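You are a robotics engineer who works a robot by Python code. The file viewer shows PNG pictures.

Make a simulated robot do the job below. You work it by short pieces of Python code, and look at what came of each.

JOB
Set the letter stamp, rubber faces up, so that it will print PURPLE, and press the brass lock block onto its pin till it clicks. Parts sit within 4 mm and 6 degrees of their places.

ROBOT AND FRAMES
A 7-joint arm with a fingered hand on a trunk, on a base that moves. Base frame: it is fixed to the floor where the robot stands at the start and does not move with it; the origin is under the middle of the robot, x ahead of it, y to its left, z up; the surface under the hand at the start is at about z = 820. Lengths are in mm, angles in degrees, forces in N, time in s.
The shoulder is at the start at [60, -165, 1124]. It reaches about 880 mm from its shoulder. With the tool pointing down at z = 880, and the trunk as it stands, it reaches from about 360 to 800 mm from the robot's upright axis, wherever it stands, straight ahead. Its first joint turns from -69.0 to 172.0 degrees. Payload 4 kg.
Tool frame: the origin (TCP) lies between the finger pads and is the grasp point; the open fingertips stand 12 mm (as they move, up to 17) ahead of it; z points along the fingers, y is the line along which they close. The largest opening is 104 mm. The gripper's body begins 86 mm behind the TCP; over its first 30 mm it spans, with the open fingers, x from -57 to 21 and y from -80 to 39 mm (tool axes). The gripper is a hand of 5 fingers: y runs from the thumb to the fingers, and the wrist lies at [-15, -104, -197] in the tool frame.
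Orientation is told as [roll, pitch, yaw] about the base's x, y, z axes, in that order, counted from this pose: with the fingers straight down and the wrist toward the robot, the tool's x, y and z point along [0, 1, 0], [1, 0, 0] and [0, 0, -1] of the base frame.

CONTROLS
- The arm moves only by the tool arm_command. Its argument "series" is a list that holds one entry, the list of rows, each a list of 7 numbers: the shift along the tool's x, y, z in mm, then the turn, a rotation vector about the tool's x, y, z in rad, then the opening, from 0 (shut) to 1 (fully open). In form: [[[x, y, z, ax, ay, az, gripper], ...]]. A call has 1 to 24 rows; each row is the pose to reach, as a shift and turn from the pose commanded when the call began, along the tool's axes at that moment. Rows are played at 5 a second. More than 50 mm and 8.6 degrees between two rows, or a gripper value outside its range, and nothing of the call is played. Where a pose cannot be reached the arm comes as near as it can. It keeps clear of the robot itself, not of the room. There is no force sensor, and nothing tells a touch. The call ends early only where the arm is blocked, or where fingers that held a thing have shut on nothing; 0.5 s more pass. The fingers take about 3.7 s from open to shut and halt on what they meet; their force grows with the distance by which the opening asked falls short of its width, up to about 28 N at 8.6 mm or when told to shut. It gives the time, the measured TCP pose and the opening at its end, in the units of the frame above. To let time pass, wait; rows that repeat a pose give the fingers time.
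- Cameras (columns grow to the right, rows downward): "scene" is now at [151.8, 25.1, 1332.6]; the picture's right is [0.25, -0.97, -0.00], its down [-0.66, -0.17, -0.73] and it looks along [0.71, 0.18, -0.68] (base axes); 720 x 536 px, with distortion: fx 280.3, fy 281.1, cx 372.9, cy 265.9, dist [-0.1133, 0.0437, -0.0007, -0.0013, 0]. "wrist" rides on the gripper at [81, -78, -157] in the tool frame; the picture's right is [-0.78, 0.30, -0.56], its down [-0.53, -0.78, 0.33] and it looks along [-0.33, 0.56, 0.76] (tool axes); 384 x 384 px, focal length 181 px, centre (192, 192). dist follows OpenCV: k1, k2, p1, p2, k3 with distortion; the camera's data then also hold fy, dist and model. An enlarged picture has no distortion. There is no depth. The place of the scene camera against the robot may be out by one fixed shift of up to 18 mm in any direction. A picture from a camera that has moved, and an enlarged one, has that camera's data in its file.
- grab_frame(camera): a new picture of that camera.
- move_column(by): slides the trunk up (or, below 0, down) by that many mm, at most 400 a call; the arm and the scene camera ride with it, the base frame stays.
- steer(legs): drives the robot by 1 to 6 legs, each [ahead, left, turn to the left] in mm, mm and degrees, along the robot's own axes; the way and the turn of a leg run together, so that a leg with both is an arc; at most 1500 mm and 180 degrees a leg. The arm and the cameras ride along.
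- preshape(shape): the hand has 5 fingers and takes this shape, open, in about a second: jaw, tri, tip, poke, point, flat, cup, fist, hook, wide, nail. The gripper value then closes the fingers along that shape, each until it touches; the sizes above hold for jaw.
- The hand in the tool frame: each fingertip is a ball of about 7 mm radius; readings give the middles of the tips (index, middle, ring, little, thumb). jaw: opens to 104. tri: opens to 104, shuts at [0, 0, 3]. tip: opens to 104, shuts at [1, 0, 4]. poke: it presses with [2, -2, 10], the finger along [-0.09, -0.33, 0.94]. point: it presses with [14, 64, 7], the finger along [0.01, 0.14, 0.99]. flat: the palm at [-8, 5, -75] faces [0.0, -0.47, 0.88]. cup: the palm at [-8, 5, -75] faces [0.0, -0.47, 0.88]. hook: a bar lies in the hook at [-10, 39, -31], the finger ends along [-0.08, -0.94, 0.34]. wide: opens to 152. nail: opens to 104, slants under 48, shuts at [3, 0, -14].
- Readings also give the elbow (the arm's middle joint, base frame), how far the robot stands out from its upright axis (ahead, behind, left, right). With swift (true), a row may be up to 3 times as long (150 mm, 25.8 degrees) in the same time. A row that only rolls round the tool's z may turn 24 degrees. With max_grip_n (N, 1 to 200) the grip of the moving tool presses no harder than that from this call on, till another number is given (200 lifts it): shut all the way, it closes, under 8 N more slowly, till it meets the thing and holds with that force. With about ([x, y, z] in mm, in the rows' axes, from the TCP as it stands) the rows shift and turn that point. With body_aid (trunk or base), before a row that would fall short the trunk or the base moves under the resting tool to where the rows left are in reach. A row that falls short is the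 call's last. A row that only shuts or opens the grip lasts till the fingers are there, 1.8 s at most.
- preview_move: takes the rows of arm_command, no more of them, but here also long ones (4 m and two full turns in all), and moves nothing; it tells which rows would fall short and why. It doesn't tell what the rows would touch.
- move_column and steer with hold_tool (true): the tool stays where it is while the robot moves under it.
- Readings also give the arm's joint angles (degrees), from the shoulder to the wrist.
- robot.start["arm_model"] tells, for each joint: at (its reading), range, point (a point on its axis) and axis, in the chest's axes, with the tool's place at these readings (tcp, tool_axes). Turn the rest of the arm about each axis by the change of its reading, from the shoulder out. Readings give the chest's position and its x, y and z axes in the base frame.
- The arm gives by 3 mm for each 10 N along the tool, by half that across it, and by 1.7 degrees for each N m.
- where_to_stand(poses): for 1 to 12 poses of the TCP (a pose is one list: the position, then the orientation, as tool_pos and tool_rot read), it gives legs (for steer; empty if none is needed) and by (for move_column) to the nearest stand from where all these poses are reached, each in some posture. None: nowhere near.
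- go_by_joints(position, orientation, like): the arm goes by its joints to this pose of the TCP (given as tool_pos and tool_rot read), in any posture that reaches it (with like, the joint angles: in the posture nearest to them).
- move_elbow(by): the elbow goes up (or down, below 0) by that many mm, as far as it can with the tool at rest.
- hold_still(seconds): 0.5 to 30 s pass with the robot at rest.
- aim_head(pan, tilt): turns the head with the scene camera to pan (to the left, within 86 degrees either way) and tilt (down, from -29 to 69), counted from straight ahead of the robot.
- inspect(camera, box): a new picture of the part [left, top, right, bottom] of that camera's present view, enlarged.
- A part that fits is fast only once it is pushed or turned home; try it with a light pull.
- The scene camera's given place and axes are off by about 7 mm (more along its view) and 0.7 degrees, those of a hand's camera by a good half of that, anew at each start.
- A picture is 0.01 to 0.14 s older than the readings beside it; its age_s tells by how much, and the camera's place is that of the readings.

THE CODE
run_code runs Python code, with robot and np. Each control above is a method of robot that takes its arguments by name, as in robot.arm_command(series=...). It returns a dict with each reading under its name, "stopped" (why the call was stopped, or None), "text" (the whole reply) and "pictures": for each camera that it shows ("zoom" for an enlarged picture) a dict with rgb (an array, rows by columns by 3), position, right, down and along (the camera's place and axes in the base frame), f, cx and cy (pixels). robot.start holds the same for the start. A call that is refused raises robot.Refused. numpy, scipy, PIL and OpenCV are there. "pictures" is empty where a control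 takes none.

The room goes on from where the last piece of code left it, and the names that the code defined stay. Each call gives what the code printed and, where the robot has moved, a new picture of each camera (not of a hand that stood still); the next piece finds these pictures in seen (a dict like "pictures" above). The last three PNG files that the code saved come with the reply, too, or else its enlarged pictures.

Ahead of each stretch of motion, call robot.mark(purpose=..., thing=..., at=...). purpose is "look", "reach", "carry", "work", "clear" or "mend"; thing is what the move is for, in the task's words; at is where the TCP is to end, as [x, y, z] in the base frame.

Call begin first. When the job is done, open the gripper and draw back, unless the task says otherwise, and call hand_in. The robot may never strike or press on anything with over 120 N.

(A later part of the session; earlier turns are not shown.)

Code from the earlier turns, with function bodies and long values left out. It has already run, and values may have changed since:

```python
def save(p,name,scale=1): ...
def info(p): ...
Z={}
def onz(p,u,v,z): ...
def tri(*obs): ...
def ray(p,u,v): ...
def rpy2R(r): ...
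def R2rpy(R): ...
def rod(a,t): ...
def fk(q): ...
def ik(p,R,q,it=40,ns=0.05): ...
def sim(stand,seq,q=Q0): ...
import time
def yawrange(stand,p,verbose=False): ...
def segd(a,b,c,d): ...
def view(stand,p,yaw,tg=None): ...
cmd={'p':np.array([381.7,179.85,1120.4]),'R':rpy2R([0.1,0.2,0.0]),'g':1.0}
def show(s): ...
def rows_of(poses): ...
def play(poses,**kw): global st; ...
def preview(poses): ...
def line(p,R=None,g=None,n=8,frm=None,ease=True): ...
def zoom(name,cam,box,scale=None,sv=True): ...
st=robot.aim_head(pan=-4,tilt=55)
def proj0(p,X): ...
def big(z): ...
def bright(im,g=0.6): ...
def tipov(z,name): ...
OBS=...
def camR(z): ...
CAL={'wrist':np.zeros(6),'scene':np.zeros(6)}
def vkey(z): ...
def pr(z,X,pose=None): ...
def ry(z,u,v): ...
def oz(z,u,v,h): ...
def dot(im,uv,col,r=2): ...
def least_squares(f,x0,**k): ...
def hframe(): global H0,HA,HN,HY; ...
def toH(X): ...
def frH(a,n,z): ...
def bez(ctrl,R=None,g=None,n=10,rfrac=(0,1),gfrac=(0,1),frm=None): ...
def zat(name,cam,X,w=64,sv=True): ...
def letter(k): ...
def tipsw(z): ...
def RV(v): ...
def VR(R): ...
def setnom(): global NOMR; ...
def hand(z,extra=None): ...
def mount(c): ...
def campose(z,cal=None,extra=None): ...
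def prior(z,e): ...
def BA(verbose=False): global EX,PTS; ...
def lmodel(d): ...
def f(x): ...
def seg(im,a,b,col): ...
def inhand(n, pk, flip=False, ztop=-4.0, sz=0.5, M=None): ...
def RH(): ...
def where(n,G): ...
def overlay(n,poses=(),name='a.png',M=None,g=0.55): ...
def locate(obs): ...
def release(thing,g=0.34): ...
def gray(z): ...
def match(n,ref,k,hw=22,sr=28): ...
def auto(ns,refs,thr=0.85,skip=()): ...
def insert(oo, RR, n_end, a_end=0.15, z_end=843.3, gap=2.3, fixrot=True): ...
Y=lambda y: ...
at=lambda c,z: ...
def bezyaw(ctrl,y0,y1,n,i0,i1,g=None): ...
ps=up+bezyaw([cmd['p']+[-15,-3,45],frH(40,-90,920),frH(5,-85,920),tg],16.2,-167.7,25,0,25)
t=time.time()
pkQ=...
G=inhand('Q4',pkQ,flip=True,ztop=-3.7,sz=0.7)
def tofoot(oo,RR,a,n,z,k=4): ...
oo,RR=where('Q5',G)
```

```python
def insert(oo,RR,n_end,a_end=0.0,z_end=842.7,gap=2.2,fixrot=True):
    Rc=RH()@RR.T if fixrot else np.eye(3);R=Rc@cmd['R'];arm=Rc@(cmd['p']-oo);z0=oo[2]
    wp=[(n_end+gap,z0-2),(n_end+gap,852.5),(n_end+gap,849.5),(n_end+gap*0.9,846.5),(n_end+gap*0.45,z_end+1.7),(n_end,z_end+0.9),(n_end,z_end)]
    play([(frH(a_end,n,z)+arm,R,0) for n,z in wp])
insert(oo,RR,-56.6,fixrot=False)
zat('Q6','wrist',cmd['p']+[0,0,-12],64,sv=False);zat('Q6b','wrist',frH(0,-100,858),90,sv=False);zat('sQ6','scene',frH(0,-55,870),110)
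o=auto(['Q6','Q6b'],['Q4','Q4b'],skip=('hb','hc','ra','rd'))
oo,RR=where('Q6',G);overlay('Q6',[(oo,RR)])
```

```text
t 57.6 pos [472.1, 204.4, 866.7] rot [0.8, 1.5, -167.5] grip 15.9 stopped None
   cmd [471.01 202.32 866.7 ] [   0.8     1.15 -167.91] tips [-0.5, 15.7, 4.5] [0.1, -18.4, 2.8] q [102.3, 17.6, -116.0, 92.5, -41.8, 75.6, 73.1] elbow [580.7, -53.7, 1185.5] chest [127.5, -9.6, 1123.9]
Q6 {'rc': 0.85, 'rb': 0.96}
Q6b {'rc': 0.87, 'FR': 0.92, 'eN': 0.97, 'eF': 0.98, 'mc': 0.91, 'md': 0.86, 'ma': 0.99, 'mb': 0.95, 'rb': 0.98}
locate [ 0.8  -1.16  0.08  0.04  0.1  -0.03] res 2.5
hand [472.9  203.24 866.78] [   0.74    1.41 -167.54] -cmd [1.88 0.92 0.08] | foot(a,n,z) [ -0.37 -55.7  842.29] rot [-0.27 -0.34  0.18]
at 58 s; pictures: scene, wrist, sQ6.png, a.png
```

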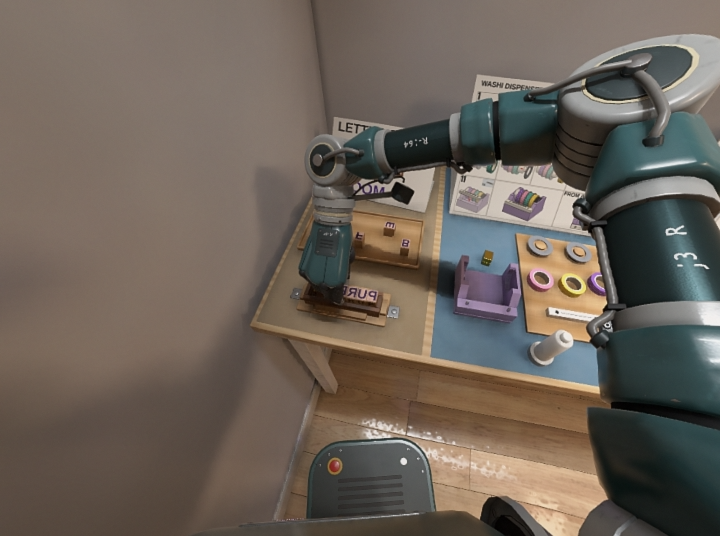

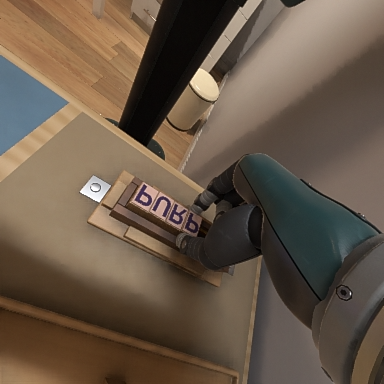

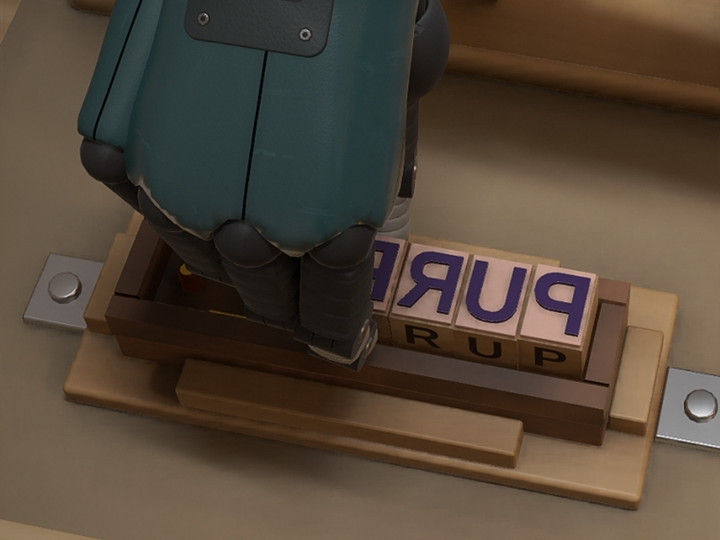

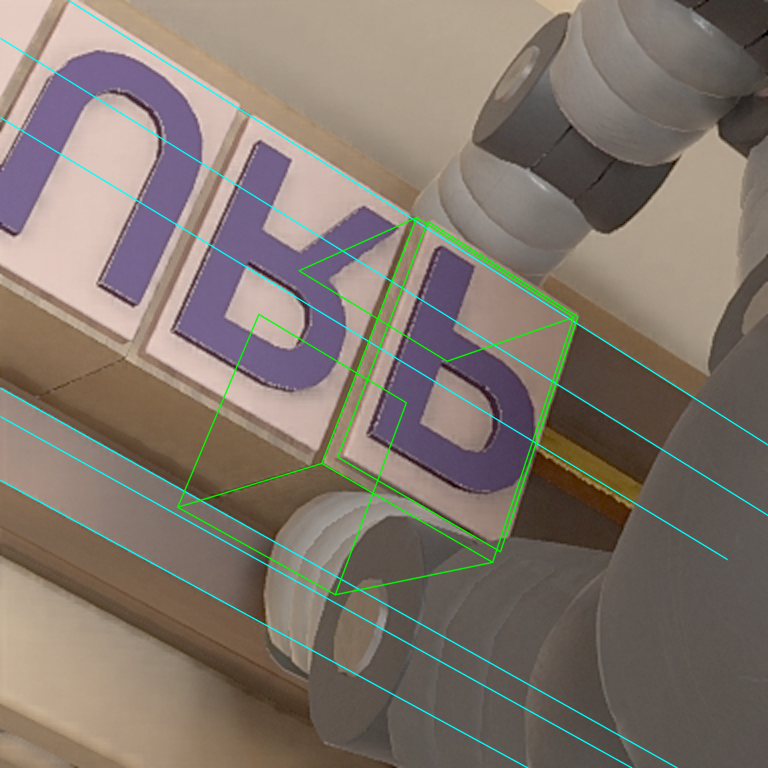

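```python
cL=letter('L');cS=letter('S');cE=letter('E')
mp,mR=mount(CAL['wrist'])
def toolray(n,u,v,x):
    z=Z[n];d=mR@[(u/2-z['cx'])/z['f'],(v/2-z['cy'])/z['f'],1];return mp+d*(x-mp[0])/d[0]
print('thumb joint',toolray('g2',270,693,9.5),toolray('g2',310,578,9.3),Z['g2']['tips'][4],toolray('g3',330,603,9.5),Z['g3']['tips'][4]);print('index joint',toolray('Q4',518,72,8),Z['Q4']['tips'][0])
yL=51.4;RL=Y(55.4);gL=at(cL,849.8)+RL@[2.0,1.8,0]
for s_ in 'abcd': print('S',Y(yL).T@(PTS['S'+s_]-gL),'L',Y(yL).T@(PTS['L'+s_]-gL))
keep=dict(cmd);cmd['p']=cmd['p']+[0,0,28]
hv=gL+[0,0,20]-[1.2,1.2,0.3]
psL=bezyaw([cmd['p']+frH(10,-40,30)-H0,frH(70,-120,925),frH(150,-130,925),hv+[-10,-25,45],hv],-167.9,yL,29,0,28,g=0.32);cmd.update(keep)
def wallgap(ps): return [int(max((p+R@[81,-78,-157])@HN+22,(p+R@[-15,-104,-197])@HN+50)) for p,R,g in ps]
print([(toH(x[0]).round(0).tolist(),int(R2rpy(x[1])[2])) for x in psL]);print(wallgap(psL));print(wallgap(ps))
```

```text
L [661.53 334.01 853.61] 22.7 16.7 55.0 55.6
S [664.25 299.5  853.6 ] 22.7 16.8 12.2 12.4
E [672.37 189.57 853.61] 16.6 22.7 10.5 10.4
thumb joint [  9.5  -37.01 -20.41] [  9.3  -28.48 -19.98] [ -0.1 -27.7   2.8] [  9.5  -28.64 -19.84] [ -0.3 -17.4   2.7]
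index joint [ 8.   24.08 -9.82] [-0.5 15.7  4.5]
S [-26.43 -12.83  -3.82] L [ 6.94  9.04 -3.86]
S [-39.46 -23.42  -3.8 ] L [-9.74 10.31 -3.84]
S [-25.13 -41.01  -3.78] L [-11.19 -12.38  -3.82]
S [-12.07 -30.43  -3.8 ] L [  5.51 -13.59  -3.72]
[([-2.0, -60.0, 897.0], -165), ([-1.0, -64.0, 900.0], -159), ([2.0, -69.0, 903.0], -151), ([6.0, -74.0, 906.0], -142), ([10.0, -79.0, 909.0], -134), ([16.0, -84.0, 912.0], -125), ([23.0, -88.0, 914.0], -117), ([32.0, -93.0, 917.0], -108), ([41.0, -96.0, 918.0], -100), ([52.0, -99.0, 920.0], -91), ([63.0, -100.0, 921.0], -83), ([75.0, -100.0, 921.0], -75), ([88.0, -98.0, 921.0], -66), ([100.0, -95.0, 921.0], -58), ([113.0, -89.0, 920.0], -49), ([125.0, -82.0, 919.0], -41), ([137.0, -74.0, 917.0], -32), ([148.0, -63.0, 915.0], -24), ([158.0, -52.0, 913.0], -16), ([168.0, -40.0, 909.0], -7), ([176.0, -28.0, 906.0], 0), ([184.0, -16.0, 902.0], 9), ([190.0, -5.0, 897.0], 17), ([195.0, 5.0, 893.0], 26), ([199.0, 14.0, 888.0], 34), ([203.0, 21.0, 883.0], 42), ([206.0, 27.0, 878.0], 48), ([208.0, 31.0, 874.0], 51), ([209.0, 33.0, 870.0], 51)]
[162, 168, 178, 186, 194, 199, 204, 207, 208, 208, 208, 206, 204, 201, 198, 203, 213, 223, 231, 237, 241, 244, 243, 240, 234, 226, 221, 219, 221]
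[168, 168, 168, 172, 179, 188, 195, 200, 203, 204, 202, 201, 210, 216, 221, 224, 226, 225, 224, 220, 216, 210, 203, 194, 185, 175, 168, 166]
at 58 s; pictures: none, as the robot has not moved
```

```python
robot.mark(purpose='clear',thing='second letter P',at=(cmd['p']+[0,0,26]).tolist())
p,R=cmd['p'],cmd['R'];g=0.33;play([(p,R,g),(p+[0,0,5],R,g),(p+[0,0,15],R,g),(p+[0,0,26],R,g)])
zat('Q7','wrist',frH(0,-70,860),80,sv=False)
psL=[(p,R,0.33) for p,R,_ in psL]
robot.mark(purpose='reach',thing='letter L',at=gL.tolist())
play(psL[:15]);assert not st['stopped'] and np.linalg.norm(st['tool_pos']-cmd['p'])<6
play(psL[15:])
zat('L1','wrist',cL,70);zat('sL1','scene',(cL+cS)/2,60);zat('sL1h','scene',frH(0,-55,855),110);
```

```text
t 59.8 pos [471.6, 202.5, 893.6] rot [0.5, 1.3, -167.6] grip 35.0 stopped None
   cmd [471.01 202.32 892.7 ] [   0.8     1.15 -167.91] tips [0.0, 24.4, 3.7] [0.0, -25.9, 2.5] q [105.4, 18.1, -115.4, 93.1, -39.4, 77.2, 73.5] elbow [577.7, -60.7, 1201.5] chest [127.2, -9.8, 1124.1]
t 63.3 pos [592.8, 195.0, 920.0] rot [-0.1, 0.2, -49.3] grip 35.0 stopped None
   cmd [591.79 195.04 920.2 ] [  0.     0.   -49.82] tips [0.0, 24.4, 3.7] [0.0, -25.9, 2.5] q [110.2, 12.6, -115.0, 96.5, -87.7, 101.7, -25.9] elbow [560.9, -34.7, 1232.0] chest [127.8, -10.7, 1122.8]
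t 66.3 pos [660.2, 336.2, 871.7] rot [0.0, -0.2, 51.7] grip 35.0 stopped None
   cmd [659.7  335.42 869.5 ] [ 0.   0.  51.4] tips [0.0, 24.4, 3.7] [0.0, -25.9, 2.5] q [101.9, 17.4, -117.0, 84.8, -109.0, 42.4, -122.5] elbow [580.3, -53.9, 1182.8] chest [129.5, -8.6, 1123.4]
at 66 s; pictures: scene, wrist, L1.png, sL1.png, sL1h.png
```

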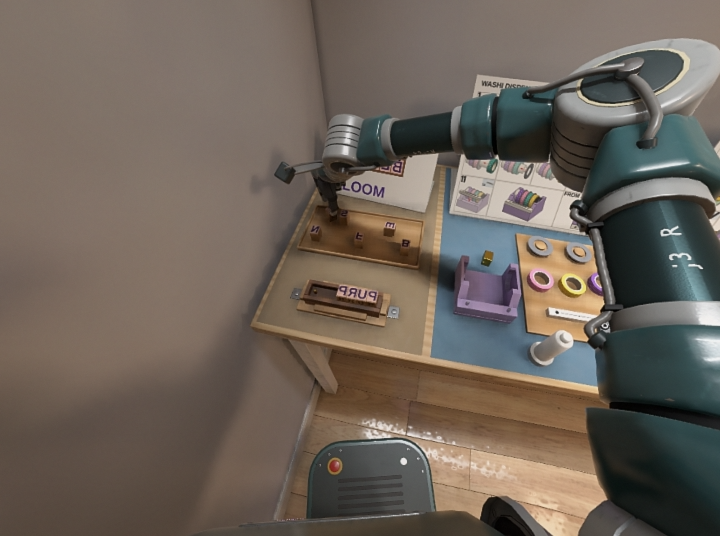

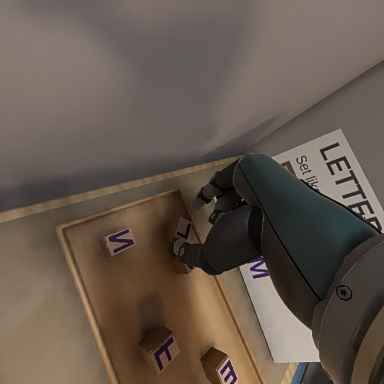

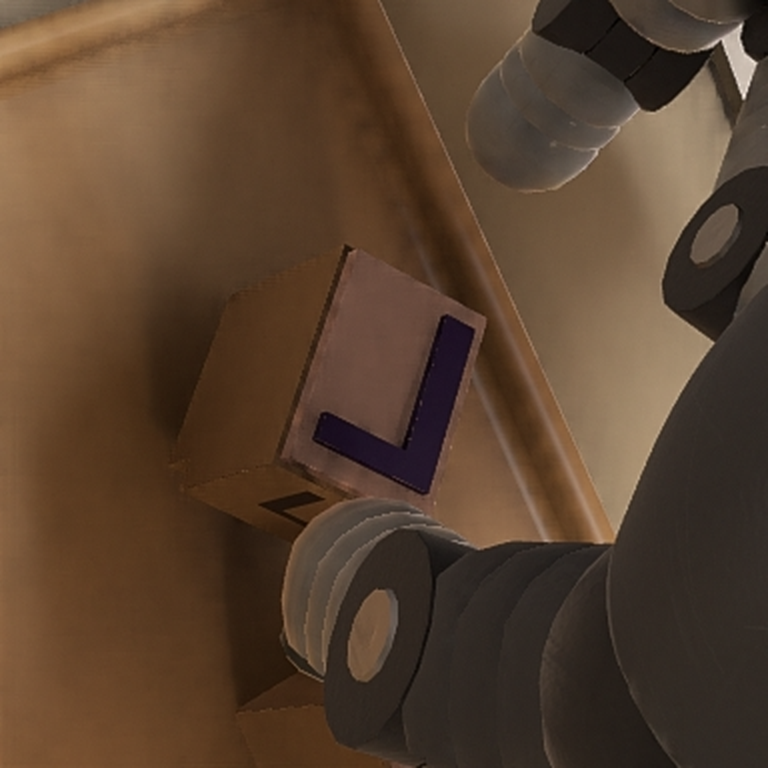

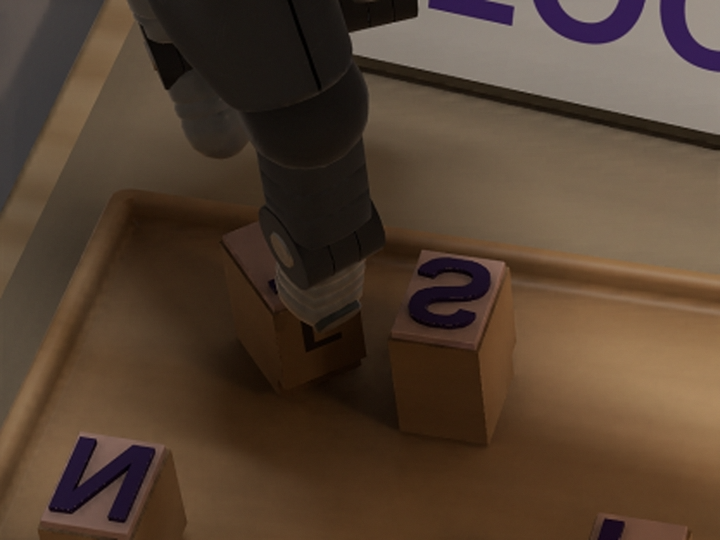

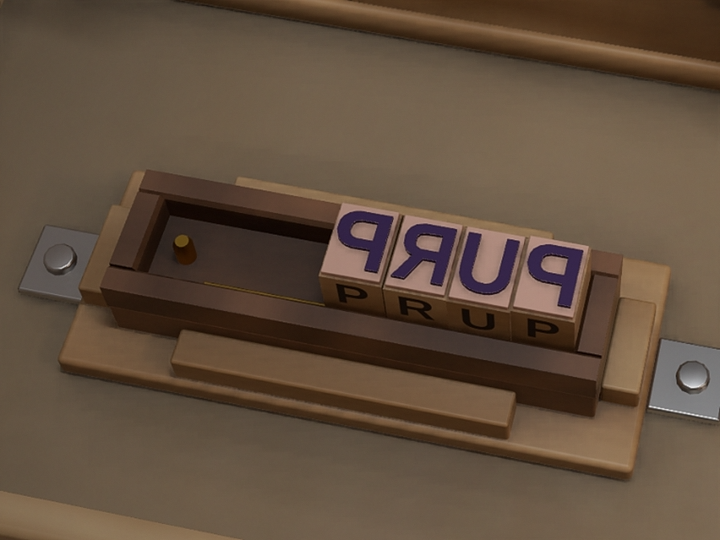

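```python
o={'L1':{'La':(355,249),'Lb':(487,318),'Ld':(287,456)}};locate(o);OBS.update(o)
p,R=hand(Z['L1']);print(p,R2rpy(R),gL,R.T@(cL-p))
d=gL-p;assert np.abs(d[:2]).max()<3
play(line(cmd['p']+d,n=4))
zat('L2','wrist',cL-[0,0,6],64);zat('sL2','scene',(cL+cS)/2,60);
auto(['sL1h'],['su1','sQ4'],skip=('hb','hc','qa','qb','qc','qd','ra','rd'),thr=0.93)
for uv in [(342,203),(398,212),(381,281),(322,271)]: print(toH(oz(Z['sL1h'],*uv,870.6)))
```

```text
locate [ 0.09  0.64 -0.27 -0.    0.07 -0.02] res 1.1
[660.29 336.84 871.43] [ 0.06 -0.15 51.68] [660.9  336.62 849.8 ] [-2.74 -1.51 17.81]
t 67.4 pos [660.9, 337.9, 848.7] rot [0.1, -0.2, 51.7] grip 35.0 stopped None
   cmd [660.31 335.21 847.87] [ 0.   0.  51.4] tips [0.0, 24.4, 3.7] [0.0, -25.9, 2.5] q [99.7, 16.9, -117.8, 83.9, -111.8, 41.1, -120.8] elbow [582.5, -50.7, 1170.7] chest [129.6, -8.8, 1123.4]
sL1h {'pin': 0.99, 'NL': 0.99, 'NR': 1.0, 'ribL': 0.98, 'bL': 0.98, 'FR': 1.0, 'rb': 0.99, 'rc': 0.99, 'ma': 0.99, 'mb': 0.99, 'mc': 1.0, 'md': 1.0}
locate [ 0.25  0.37  0.06 -0.06 -0.02  0.04] res 1.5
[ 11.02 -47.36 870.6 ]
[ 11.32 -63.63 870.6 ]
[-11.05 -64.55 870.6 ]
[-11.28 -47.8  870.6 ]
at 67 s; pictures: scene, wrist, L2.png, sL2.png
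```

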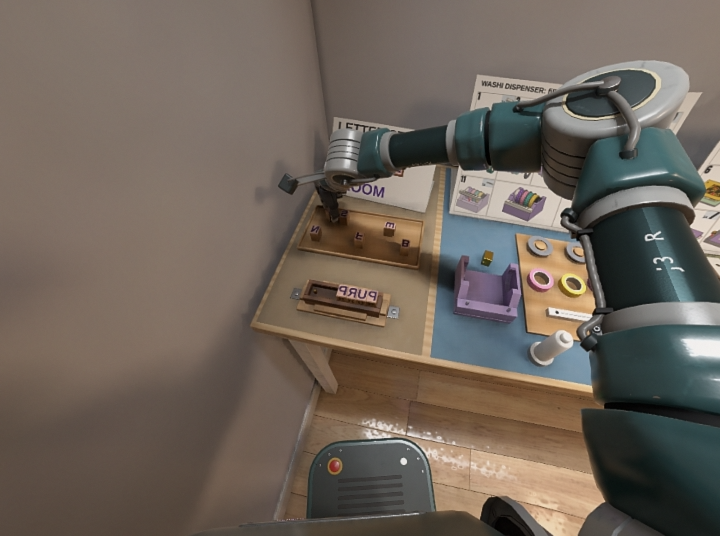

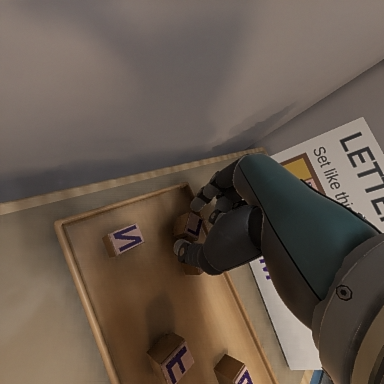

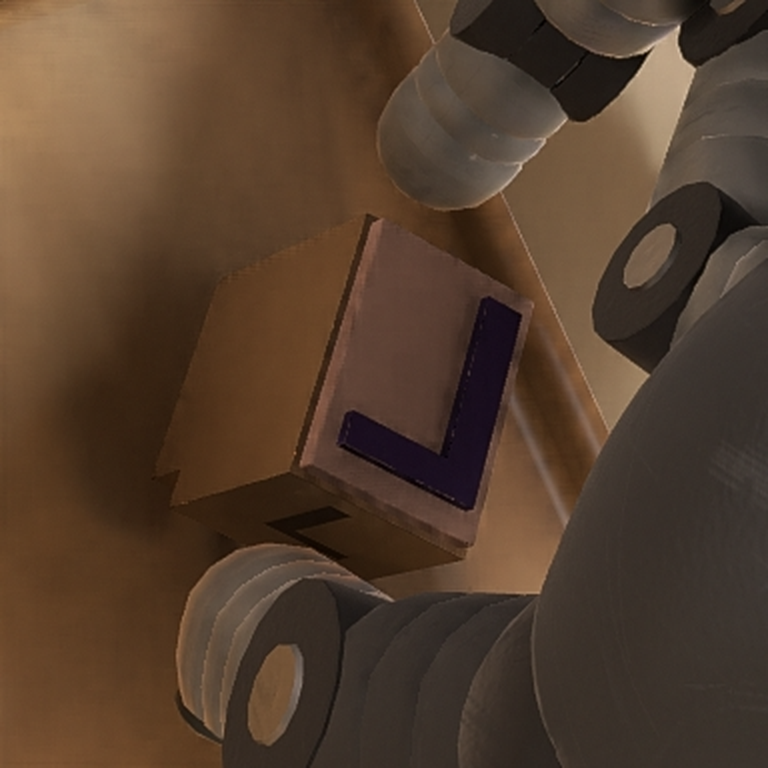

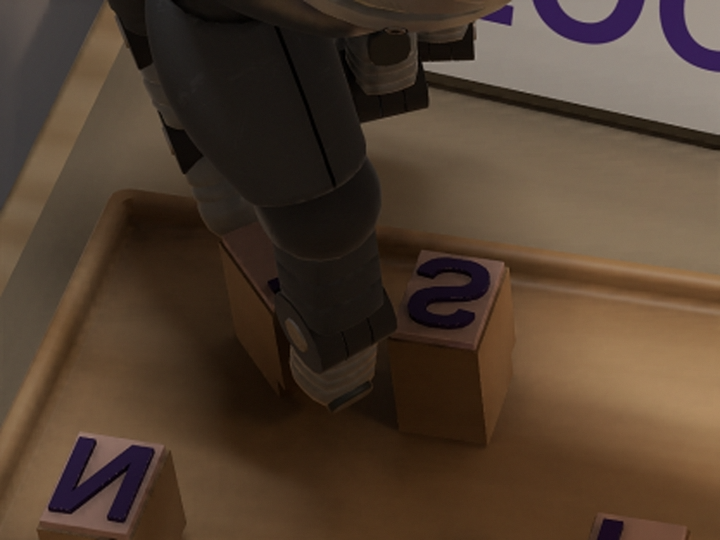

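```python
G=inhand('L2',{'a':(381,218),'b':(534,302),'c':(473,543),'d':(301,463),'wa':(367,213),'wd':(289,470),'wc':(464,559),'fa':(219,281),'fd':(153,477),'od':(170,505),'id':(179,469)},ztop=-4.6,sz=1.5)
top=G[0]+G[1]@[0,0,28]
d=cmd['R']@[top[0]+0.7,top[1]+0.8,top[2]+4.2];R=RV([0,0,2.0])@cmd['R'];print(d)
play([(cmd['p']+0.4*d,RV([0,0,0.7])@cmd['R'],0.30),(cmd['p']+d,R,0.27),(cmd['p']+d,R,0.0)],max_grip_n=10)
zat('L3','wrist',cmd['p']+[0,0,-12],64);zat('sL3','scene',(cL+cS)/2,60);
```

```text
in hand foot [-2.3  -2.15 23.02] top [-1.95 -2.37 -4.98] rot [-0.73 -0.43  3.53] res 3.4
[-0.   -2.01  0.78]
t 69.1 pos [659.9, 335.5, 849.6] rot [0.2, -0.1, 53.6] grip 21.8 stopped None
   cmd [660.31 333.2  848.65] [ 0.   0.  53.4] tips [0.0, 17.3, 3.9] [-1.1, -17.2, 2.4] q [99.7, 17.5, -117.6, 84.0, -110.4, 39.9, -123.9] elbow [582.1, -53.4, 1167.3] chest [129.5, -8.8, 1123.4]
at 69 s; pictures: scene, wrist, L3.png, sL3.png
```

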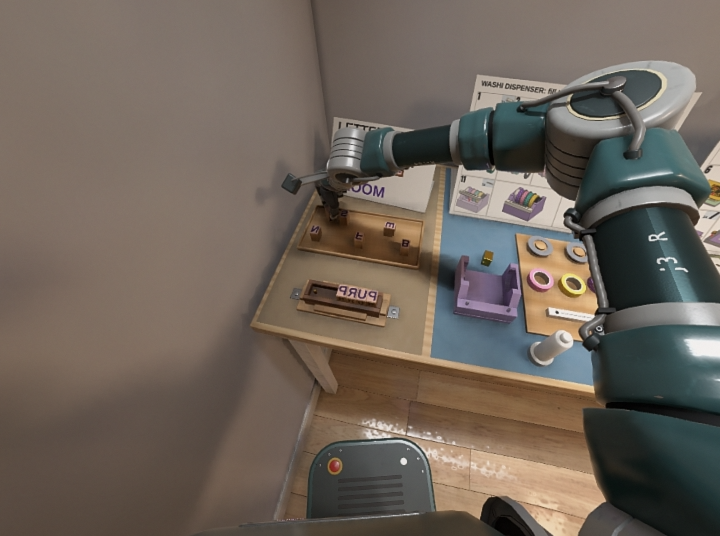

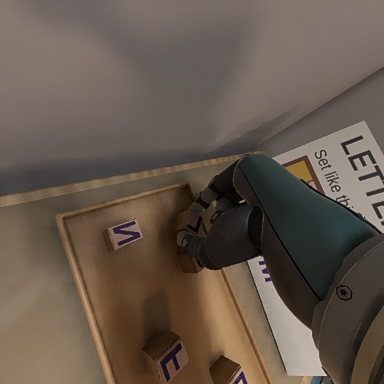

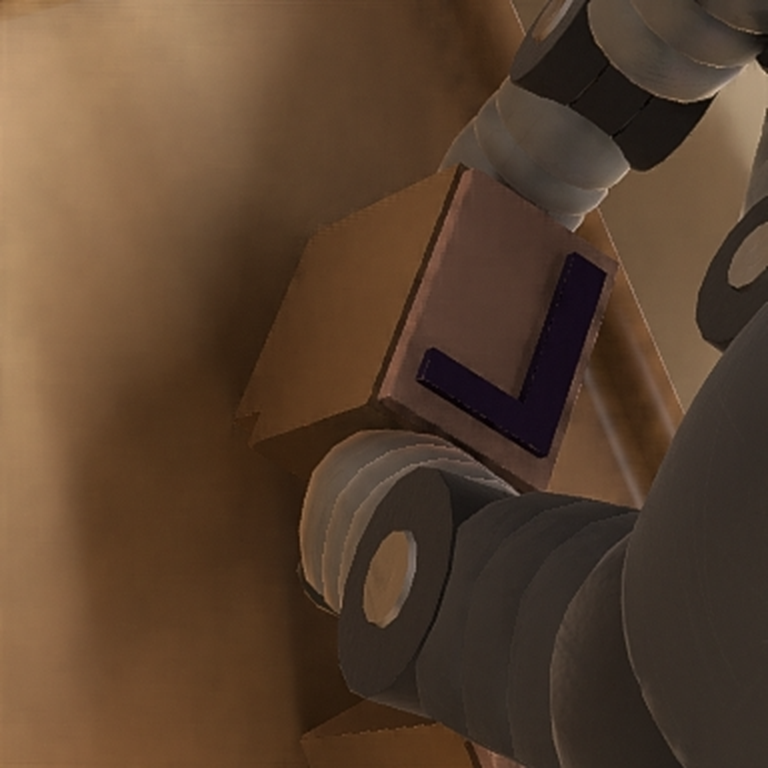

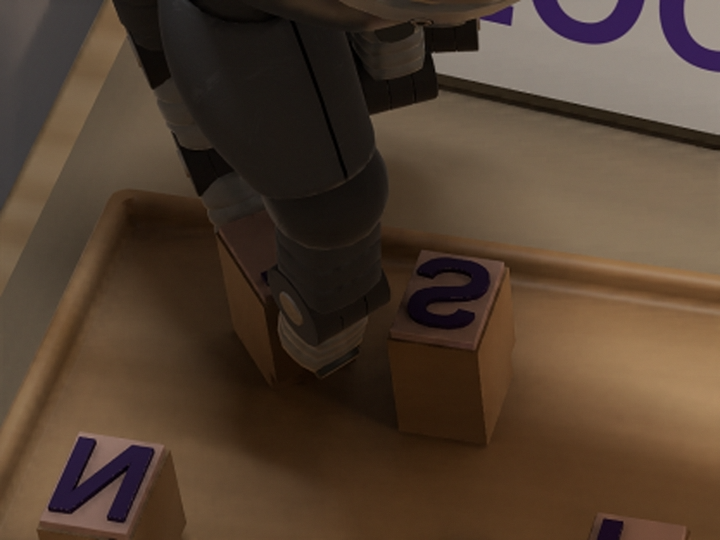

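```python
G=inhand('L3',{'a':(471,169),'b':(619,264),'d':(384,394),'wa':(458,166),'wd':(372,402),'fa':(310,238),'fd':(233,421),'od':(249,447),'id':(260,412)},ztop=-4.2,sz=0.7)
tg=frH(-1.2,-35.3,881.5)
robot.mark(purpose='carry',thing='letter L',at=frH(0,-38,867).tolist())
ps=bez([cmd['p']+[0,0,50],cmd['p']+[0,0,75],tg+[5,8,35],tg],Y(12.0),n=13,rfrac=(0.35,0.95))
print(wallgap(ps));assert max(wallgap(ps))<250
play(ps)
zat('L4','wrist',tg+[0,0,-12],64);zat('L4b','wrist',frH(0,0,850),90)
o=auto(['L4','L4b'],['R3b','p1b'],skip=('fFL',))
```

```text
in hand foot [-1.44  1.   24.41] top [-1.36  1.47 -3.59] rot [-0.17  0.96 -0.63] res 2.4
[215, 215, 214, 212, 210, 212, 214, 215, 216, 217, 219, 221, 221]
t 72.2 pos [469.8, 223.6, 882.8] rot [0.2, -0.1, 12.2] grip 21.8 stopped None
   cmd [468.88 223.36 881.5 ] [ 0.  0. 12.] tips [0.0, 17.3, 3.9] [-0.5, -16.3, 2.1] q [109.0, 11.3, -114.6, 125.8, -116.1, 86.5, -46.9] elbow [560.5, -22.9, 1225.5] chest [127.1, -10.0, 1122.9]
L4 {}
L4b {'pin': 0.94}
locate [-0.67  0.48 -0.32  0.09 -0.11 -0.  ] res 0.7
at 72 s; pictures: scene, wrist, L4.png, L4b.png
```

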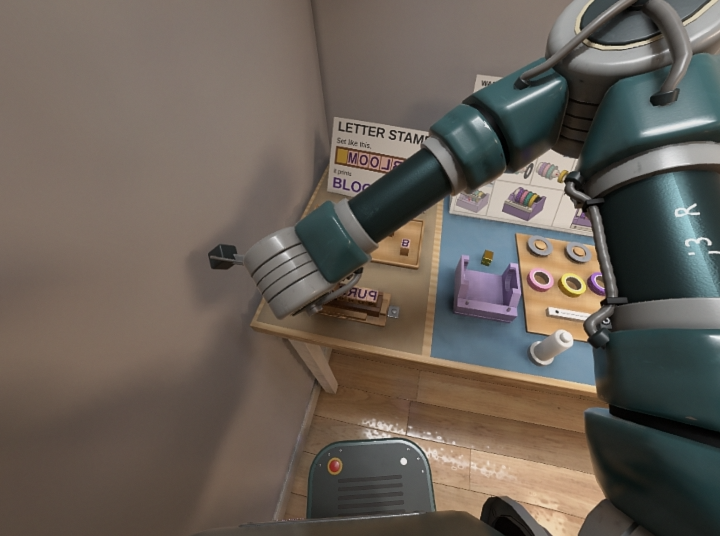

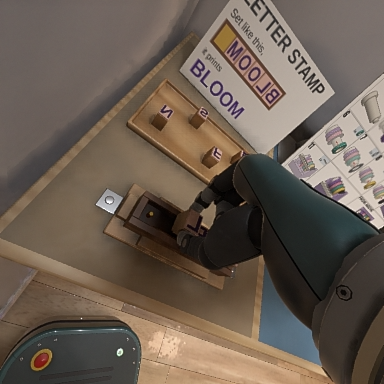

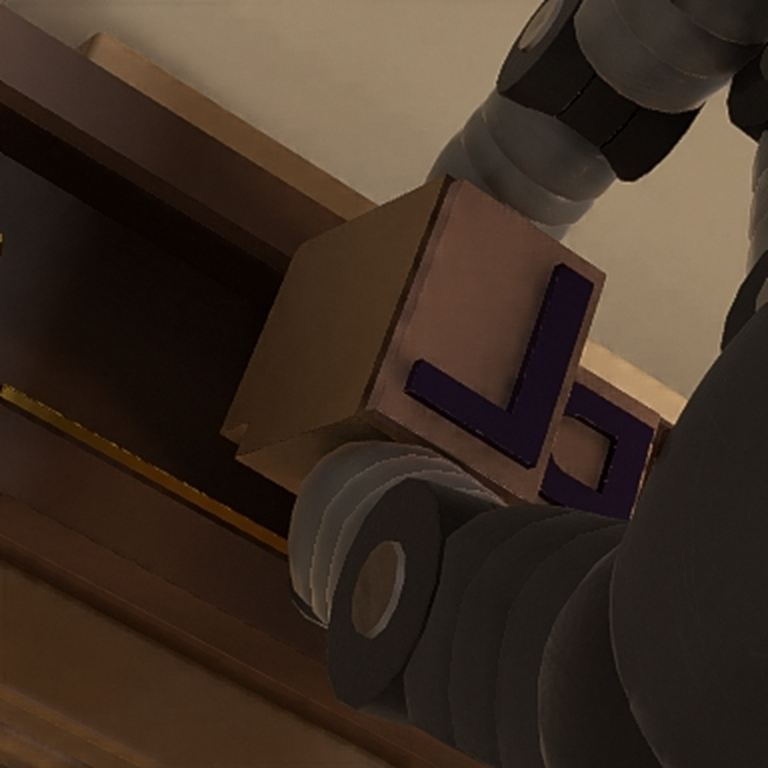

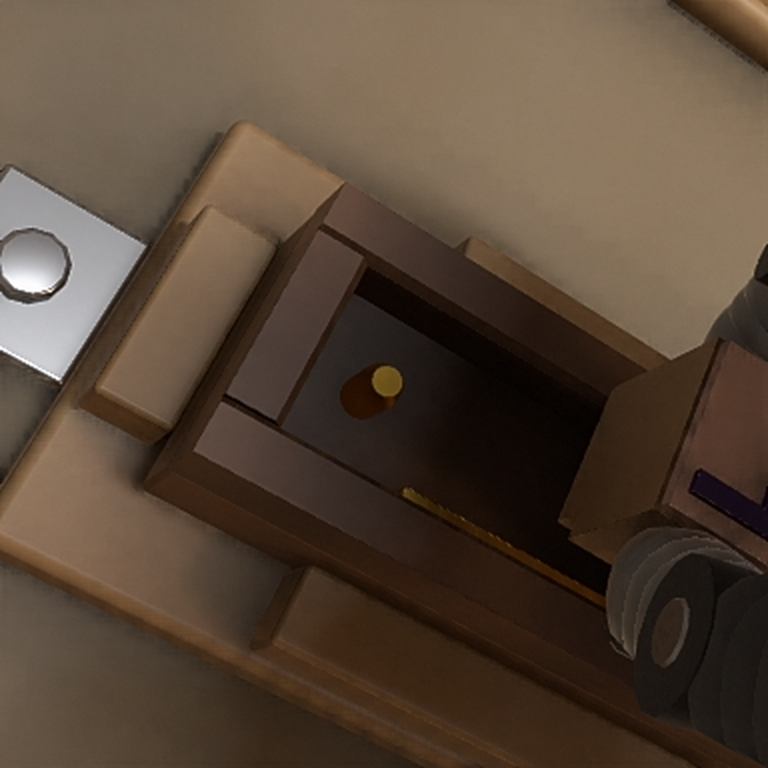

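```python
o={'L4b':{'pin':(387,381),'FL':(347,182),'iFL':(324,222),'iNL':(223,401),'NL':(194,449),'ribL':(408,487)}};locate(o);OBS.update(o)
G=inhand('L4',{'a':(459,179),'b':(606,274),'d':(372,404),'wa':(445,175),'wd':(361,412),'fa':(297,247),'fd':(220,432),'od':(236,458),'id':(248,423)},ztop=-3.9,sz=0.6)
oo,RR=where('L4',G);overlay('L4',[(oo,RR)]);print(toH(oz(Z['L4'],664,418,870.6)))
```

```text
locate [-0.74  0.68 -0.5   0.1  -0.09  0.03] res 1.9
in hand foot [-1.25  1.09 24.36] top [-1.26  1.62 -3.63] rot [ 0.01  1.07 -0.42] res 3.0
hand [469.06 224.28 882.3 ] [ 0.28 -0.21 12.23] -cmd [0.18 0.92 0.8 ] | foot(a,n,z) [  0.36 -35.57 857.94] rot [ 0.29  0.86 -0.58]
[ 10.88 -64.11 870.6 ]
at 72 s; pictures: a.png
```

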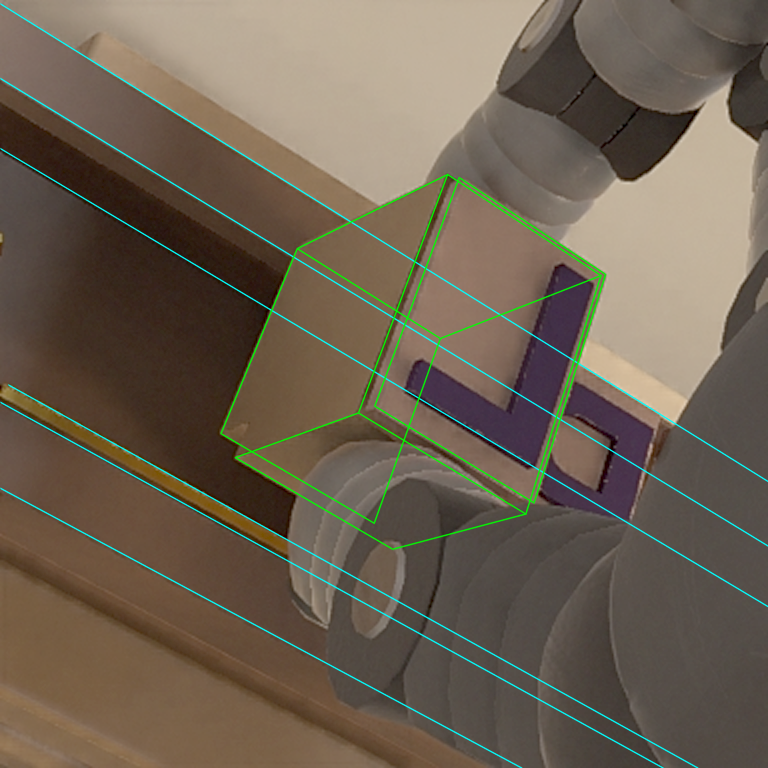

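```python
insert(oo,RR,-38.7,a_end=0.1,gap=2.6)
zat('L5','wrist',cmd['p']+[0,0,-12],64,sv=False);zat('L5b','wrist',frH(0,0,850),90,sv=False)
o=auto(['L5b'],['L4b'])
overlay('L5',[where('L5',G)])
```

```text
t 73.9 pos [469.7, 221.1, 868.1] rot [-0.1, -0.7, 12.7] grip 21.1 stopped None
   cmd [468.92 220.27 866.24] [-0.29 -0.87 12.58] tips [0.0, 17.3, 3.9] [0.3, -16.9, 3.4] q [107.5, 10.7, -116.6, 125.9, -118.8, 86.4, -45.9] elbow [563.8, -18.3, 1216.1] chest [126.9, -9.8, 1122.9]
L5b {'pin': 0.98, 'FL': 0.93, 'iFL': 0.98, 'iNL': 0.99, 'NL': 0.99}
locate [-0.3   1.01  0.05  0.01  0.03 -0.03] res 4.3
hand [469.4  222.11 868.15] [-0.09 -0.67 12.67] -cmd [0.48 1.84 1.91] | foot(a,n,z) [  0.43 -37.91 843.8 ] rot [-0.07  0.4  -0.13]
at 74 s; pictures: scene, wrist, a.png
```

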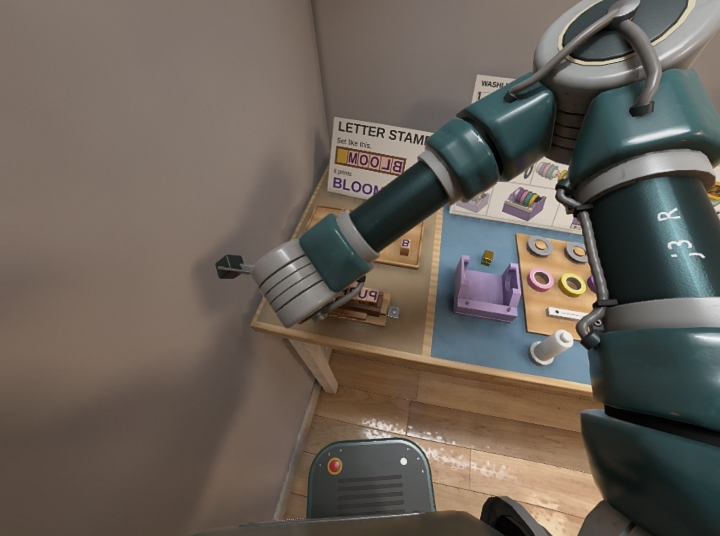

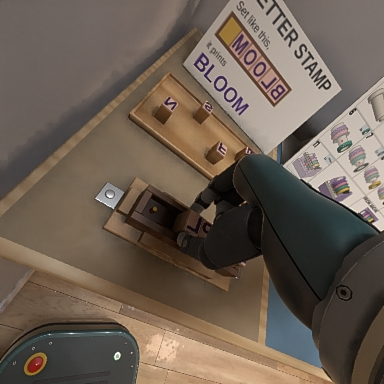

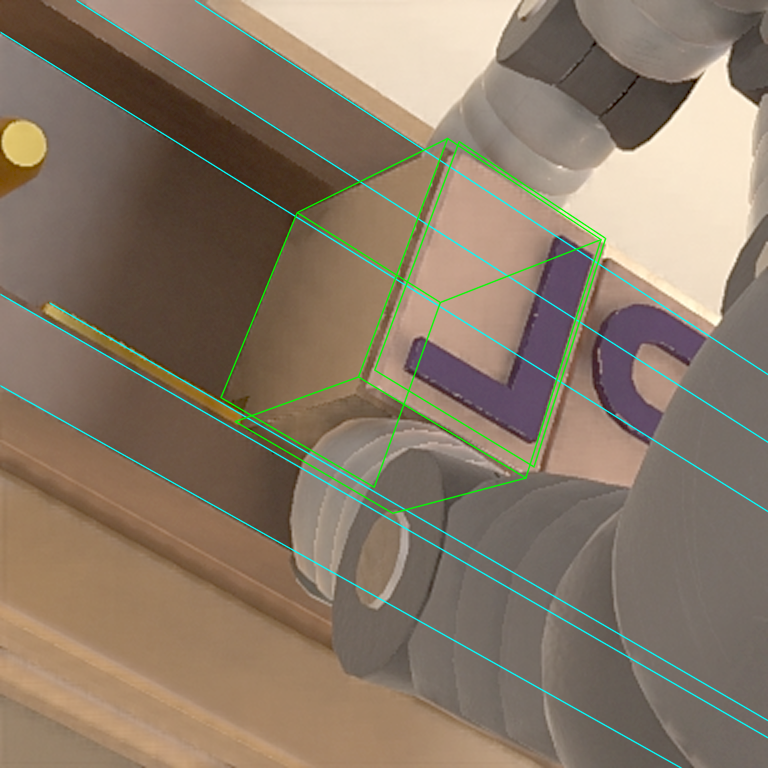

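```python
p,R=cmd['p']+[0,0,-0.9],cmd['R'];g=0.33
play([(p,R,0)])
robot.mark(purpose='clear',thing='letter L',at=(p+[0,0,26]).tolist())
play([(p,R,g),(p+[0,0,5],R,g),(p+[0,0,15],R,g),(p+[0,0,26],R,g)])
zat('L6','wrist',frH(0,-30,860),80)
tg=at(cE,849.8)-[1.1,0.7,0.3]
ps=bezyaw([cmd['p']+frH(30,-40,20)-H0,tg+[-30,-10,70],tg+[0,0,22]],12.6,-79.5,14,0,14,g=0.37);ps+=line(tg,n=3,frm=ps[-1])
print(wallgap(ps));r=preview(ps);assert max(wallgap(ps))<250 and r['text'].startswith('every')
robot.mark(purpose='reach',thing='letter E',at=at(cE,850).tolist())
play(ps)
zat('E1','wrist',cE-[0,0,6],64);zat('sE1h','scene',frH(0,-55,855),110);
```

```text
t 74.3 pos [469.6, 221.2, 867.7] rot [-0.2, -0.7, 12.7] grip 20.6 stopped None
   cmd [468.92 220.27 865.34] [-0.29 -0.87 12.58] tips [0.0, 17.3, 3.9] [0.3, -16.9, 3.4] q [107.5, 10.6, -116.6, 125.8, -118.8, 86.4, -45.9] elbow [562.5, -15.4, 1214.4] chest [126.9, -9.8, 1122.9]
t 76.4 pos [470.1, 220.8, 892.6] rot [-0.1, -0.8, 12.7] grip 34.9 stopped None
   cmd [468.92 220.27 891.34] [-0.29 -0.87 12.58] tips [0.2, 24.0, 4.2] [-0.2, -25.3, 3.4] q [110.2, 11.8, -113.8, 126.6, -115.2, 87.1, -47.9] elbow [562.5, -32.5, 1232.6] chest [126.9, -10.0, 1122.9]
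[215, 215, 215, 213, 209, 203, 195, 187, 182, 186, 189, 192, 194, 194, 194, 194, 194]
every row is in reach
fingertips at the last pose, as now bent (base frame): [[677.0, 167.0, 846.0], [663.0, 193.0, 898.0], [646.0, 192.0, 905.0], [634.0, 191.0, 912.0], [668.0, 215.0, 847.0]]
t 80.2 pos [671.8, 192.2, 850.4] rot [-0.2, 0.1, -79.1] grip 38.9 stopped None
   cmd [671.27 188.87 849.5 ] [  0.    0.  -79.5] tips [0.5, 26.1, 4.0] [-0.2, -26.6, 3.0] q [96.7, 9.3, -115.9, 67.6, -85.7, 105.0, -19.0] elbow [571.2, -4.2, 1152.4] chest [128.5, -8.8, 1121.6]
at 80 s; pictures: scene, wrist, L6.png, E1.png, sE1h.png
```

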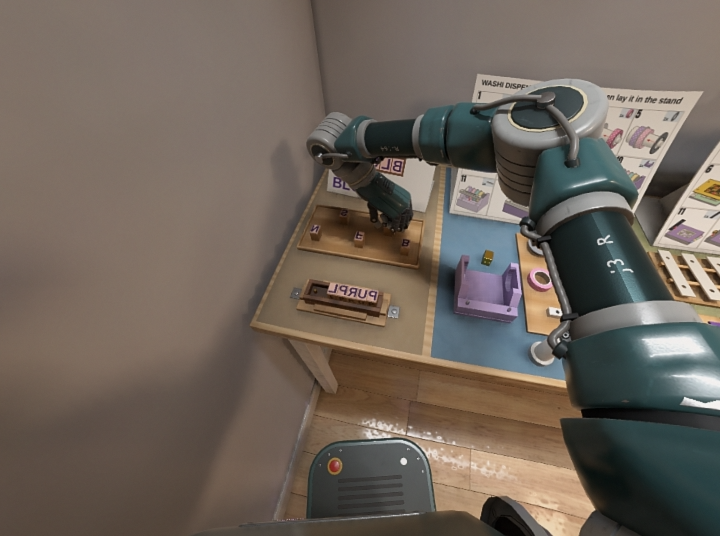

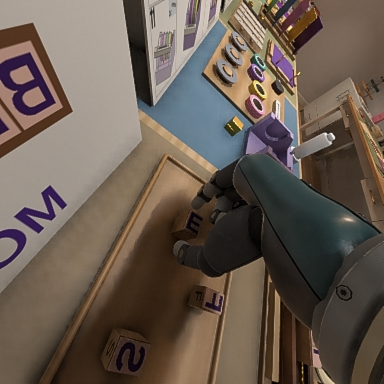

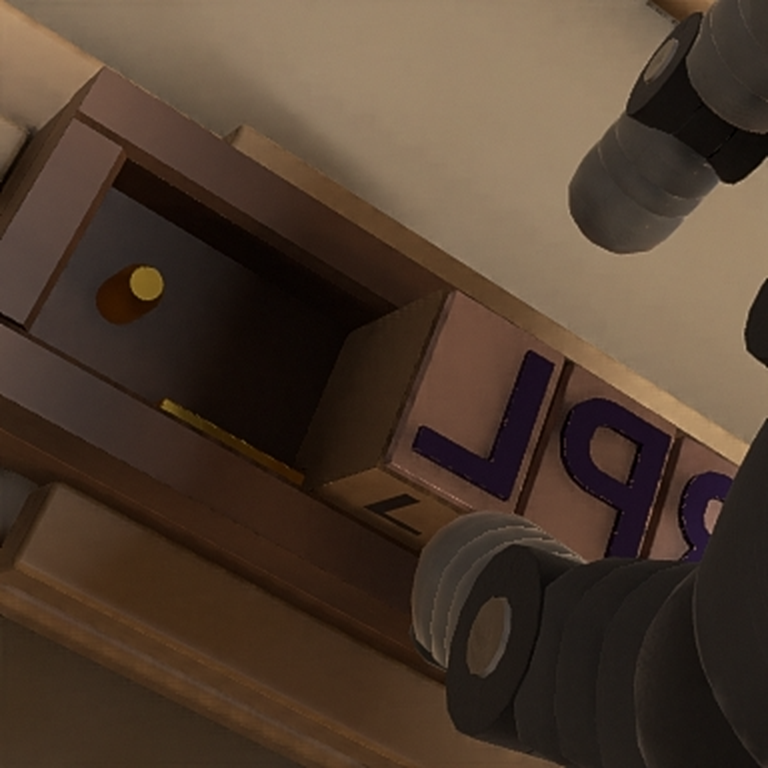

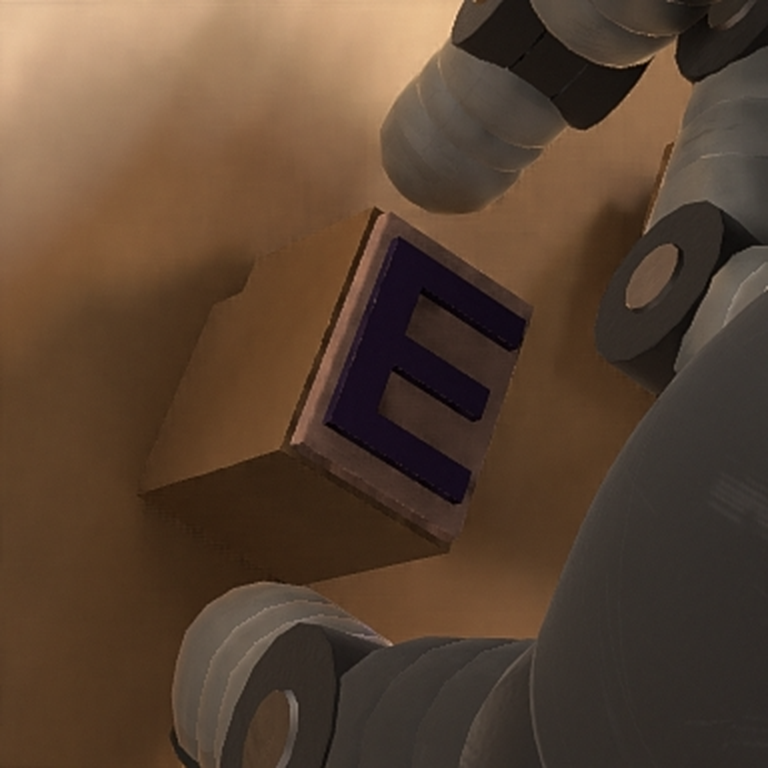

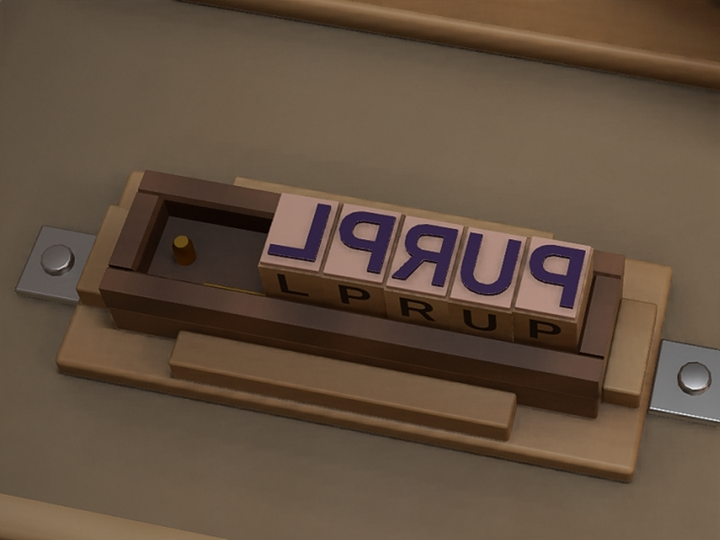

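```python
zat('E1br','wrist',[672,-35,838],64)
G=inhand('E1',{'c':(388,212),'d':(533,308),'a':(458,536),'b':(295,440),'wc':(374,207),'wb':(283,448),'wa':(448,551),'fb':(138,494),'oc':(256,258),'fc':(213,306),'ic':(242,292)},flip=True,ztop=-3.5,sz=1.2)
o={'E1':{'Eb':(388,212),'Ec':(533,308),'Ed':(458,536),'Ea':(295,440)}};locate(o);OBS.update(o)
p,R=hand(Z['E1']);print(p,R.T@(cE-p))
top=G[0]+G[1]@[0,0,28]
d=cmd['R']@[top[0],top[1]+0.2,top[2]+4.2];R=RV([0,0,-0.4])@cmd['R'];print(d);assert np.abs(d).max()<4
play([(cmd['p']+d,R,0.32),(cmd['p']+d,R,0.0)],max_grip_n=10)
zat('E2','wrist',cmd['p']+[0,0,-12],64);
```

```text
in hand foot [-1.73  1.28 24.91] top [-1.66  0.92 -3.09] rot [ 0.15  0.73 -0.37] res 3.2
locate [ 1.88 -1.49 -0.09 -0.03 -0.07  0.05] res 4.8
[673.68 190.71 850.31] [-1.51  0.86 -3.3 ]
[-1.43 -1.4  -1.11]
t 82.0 pos [671.0, 189.4, 850.2] rot [0.3, 0.2, -79.6] grip 19.8 stopped None
   cmd [669.84 187.47 848.39] [  0.    0.  -79.9] tips [0.4, 14.6, 4.4] [-0.8, -19.4, 2.9] q [96.8, 9.7, -115.8, 68.5, -85.7, 104.9, -17.9] elbow [572.8, -6.4, 1154.8] chest [128.4, -8.9, 1121.6]
at 82 s; pictures: scene, wrist, E1br.png, E2.png
```

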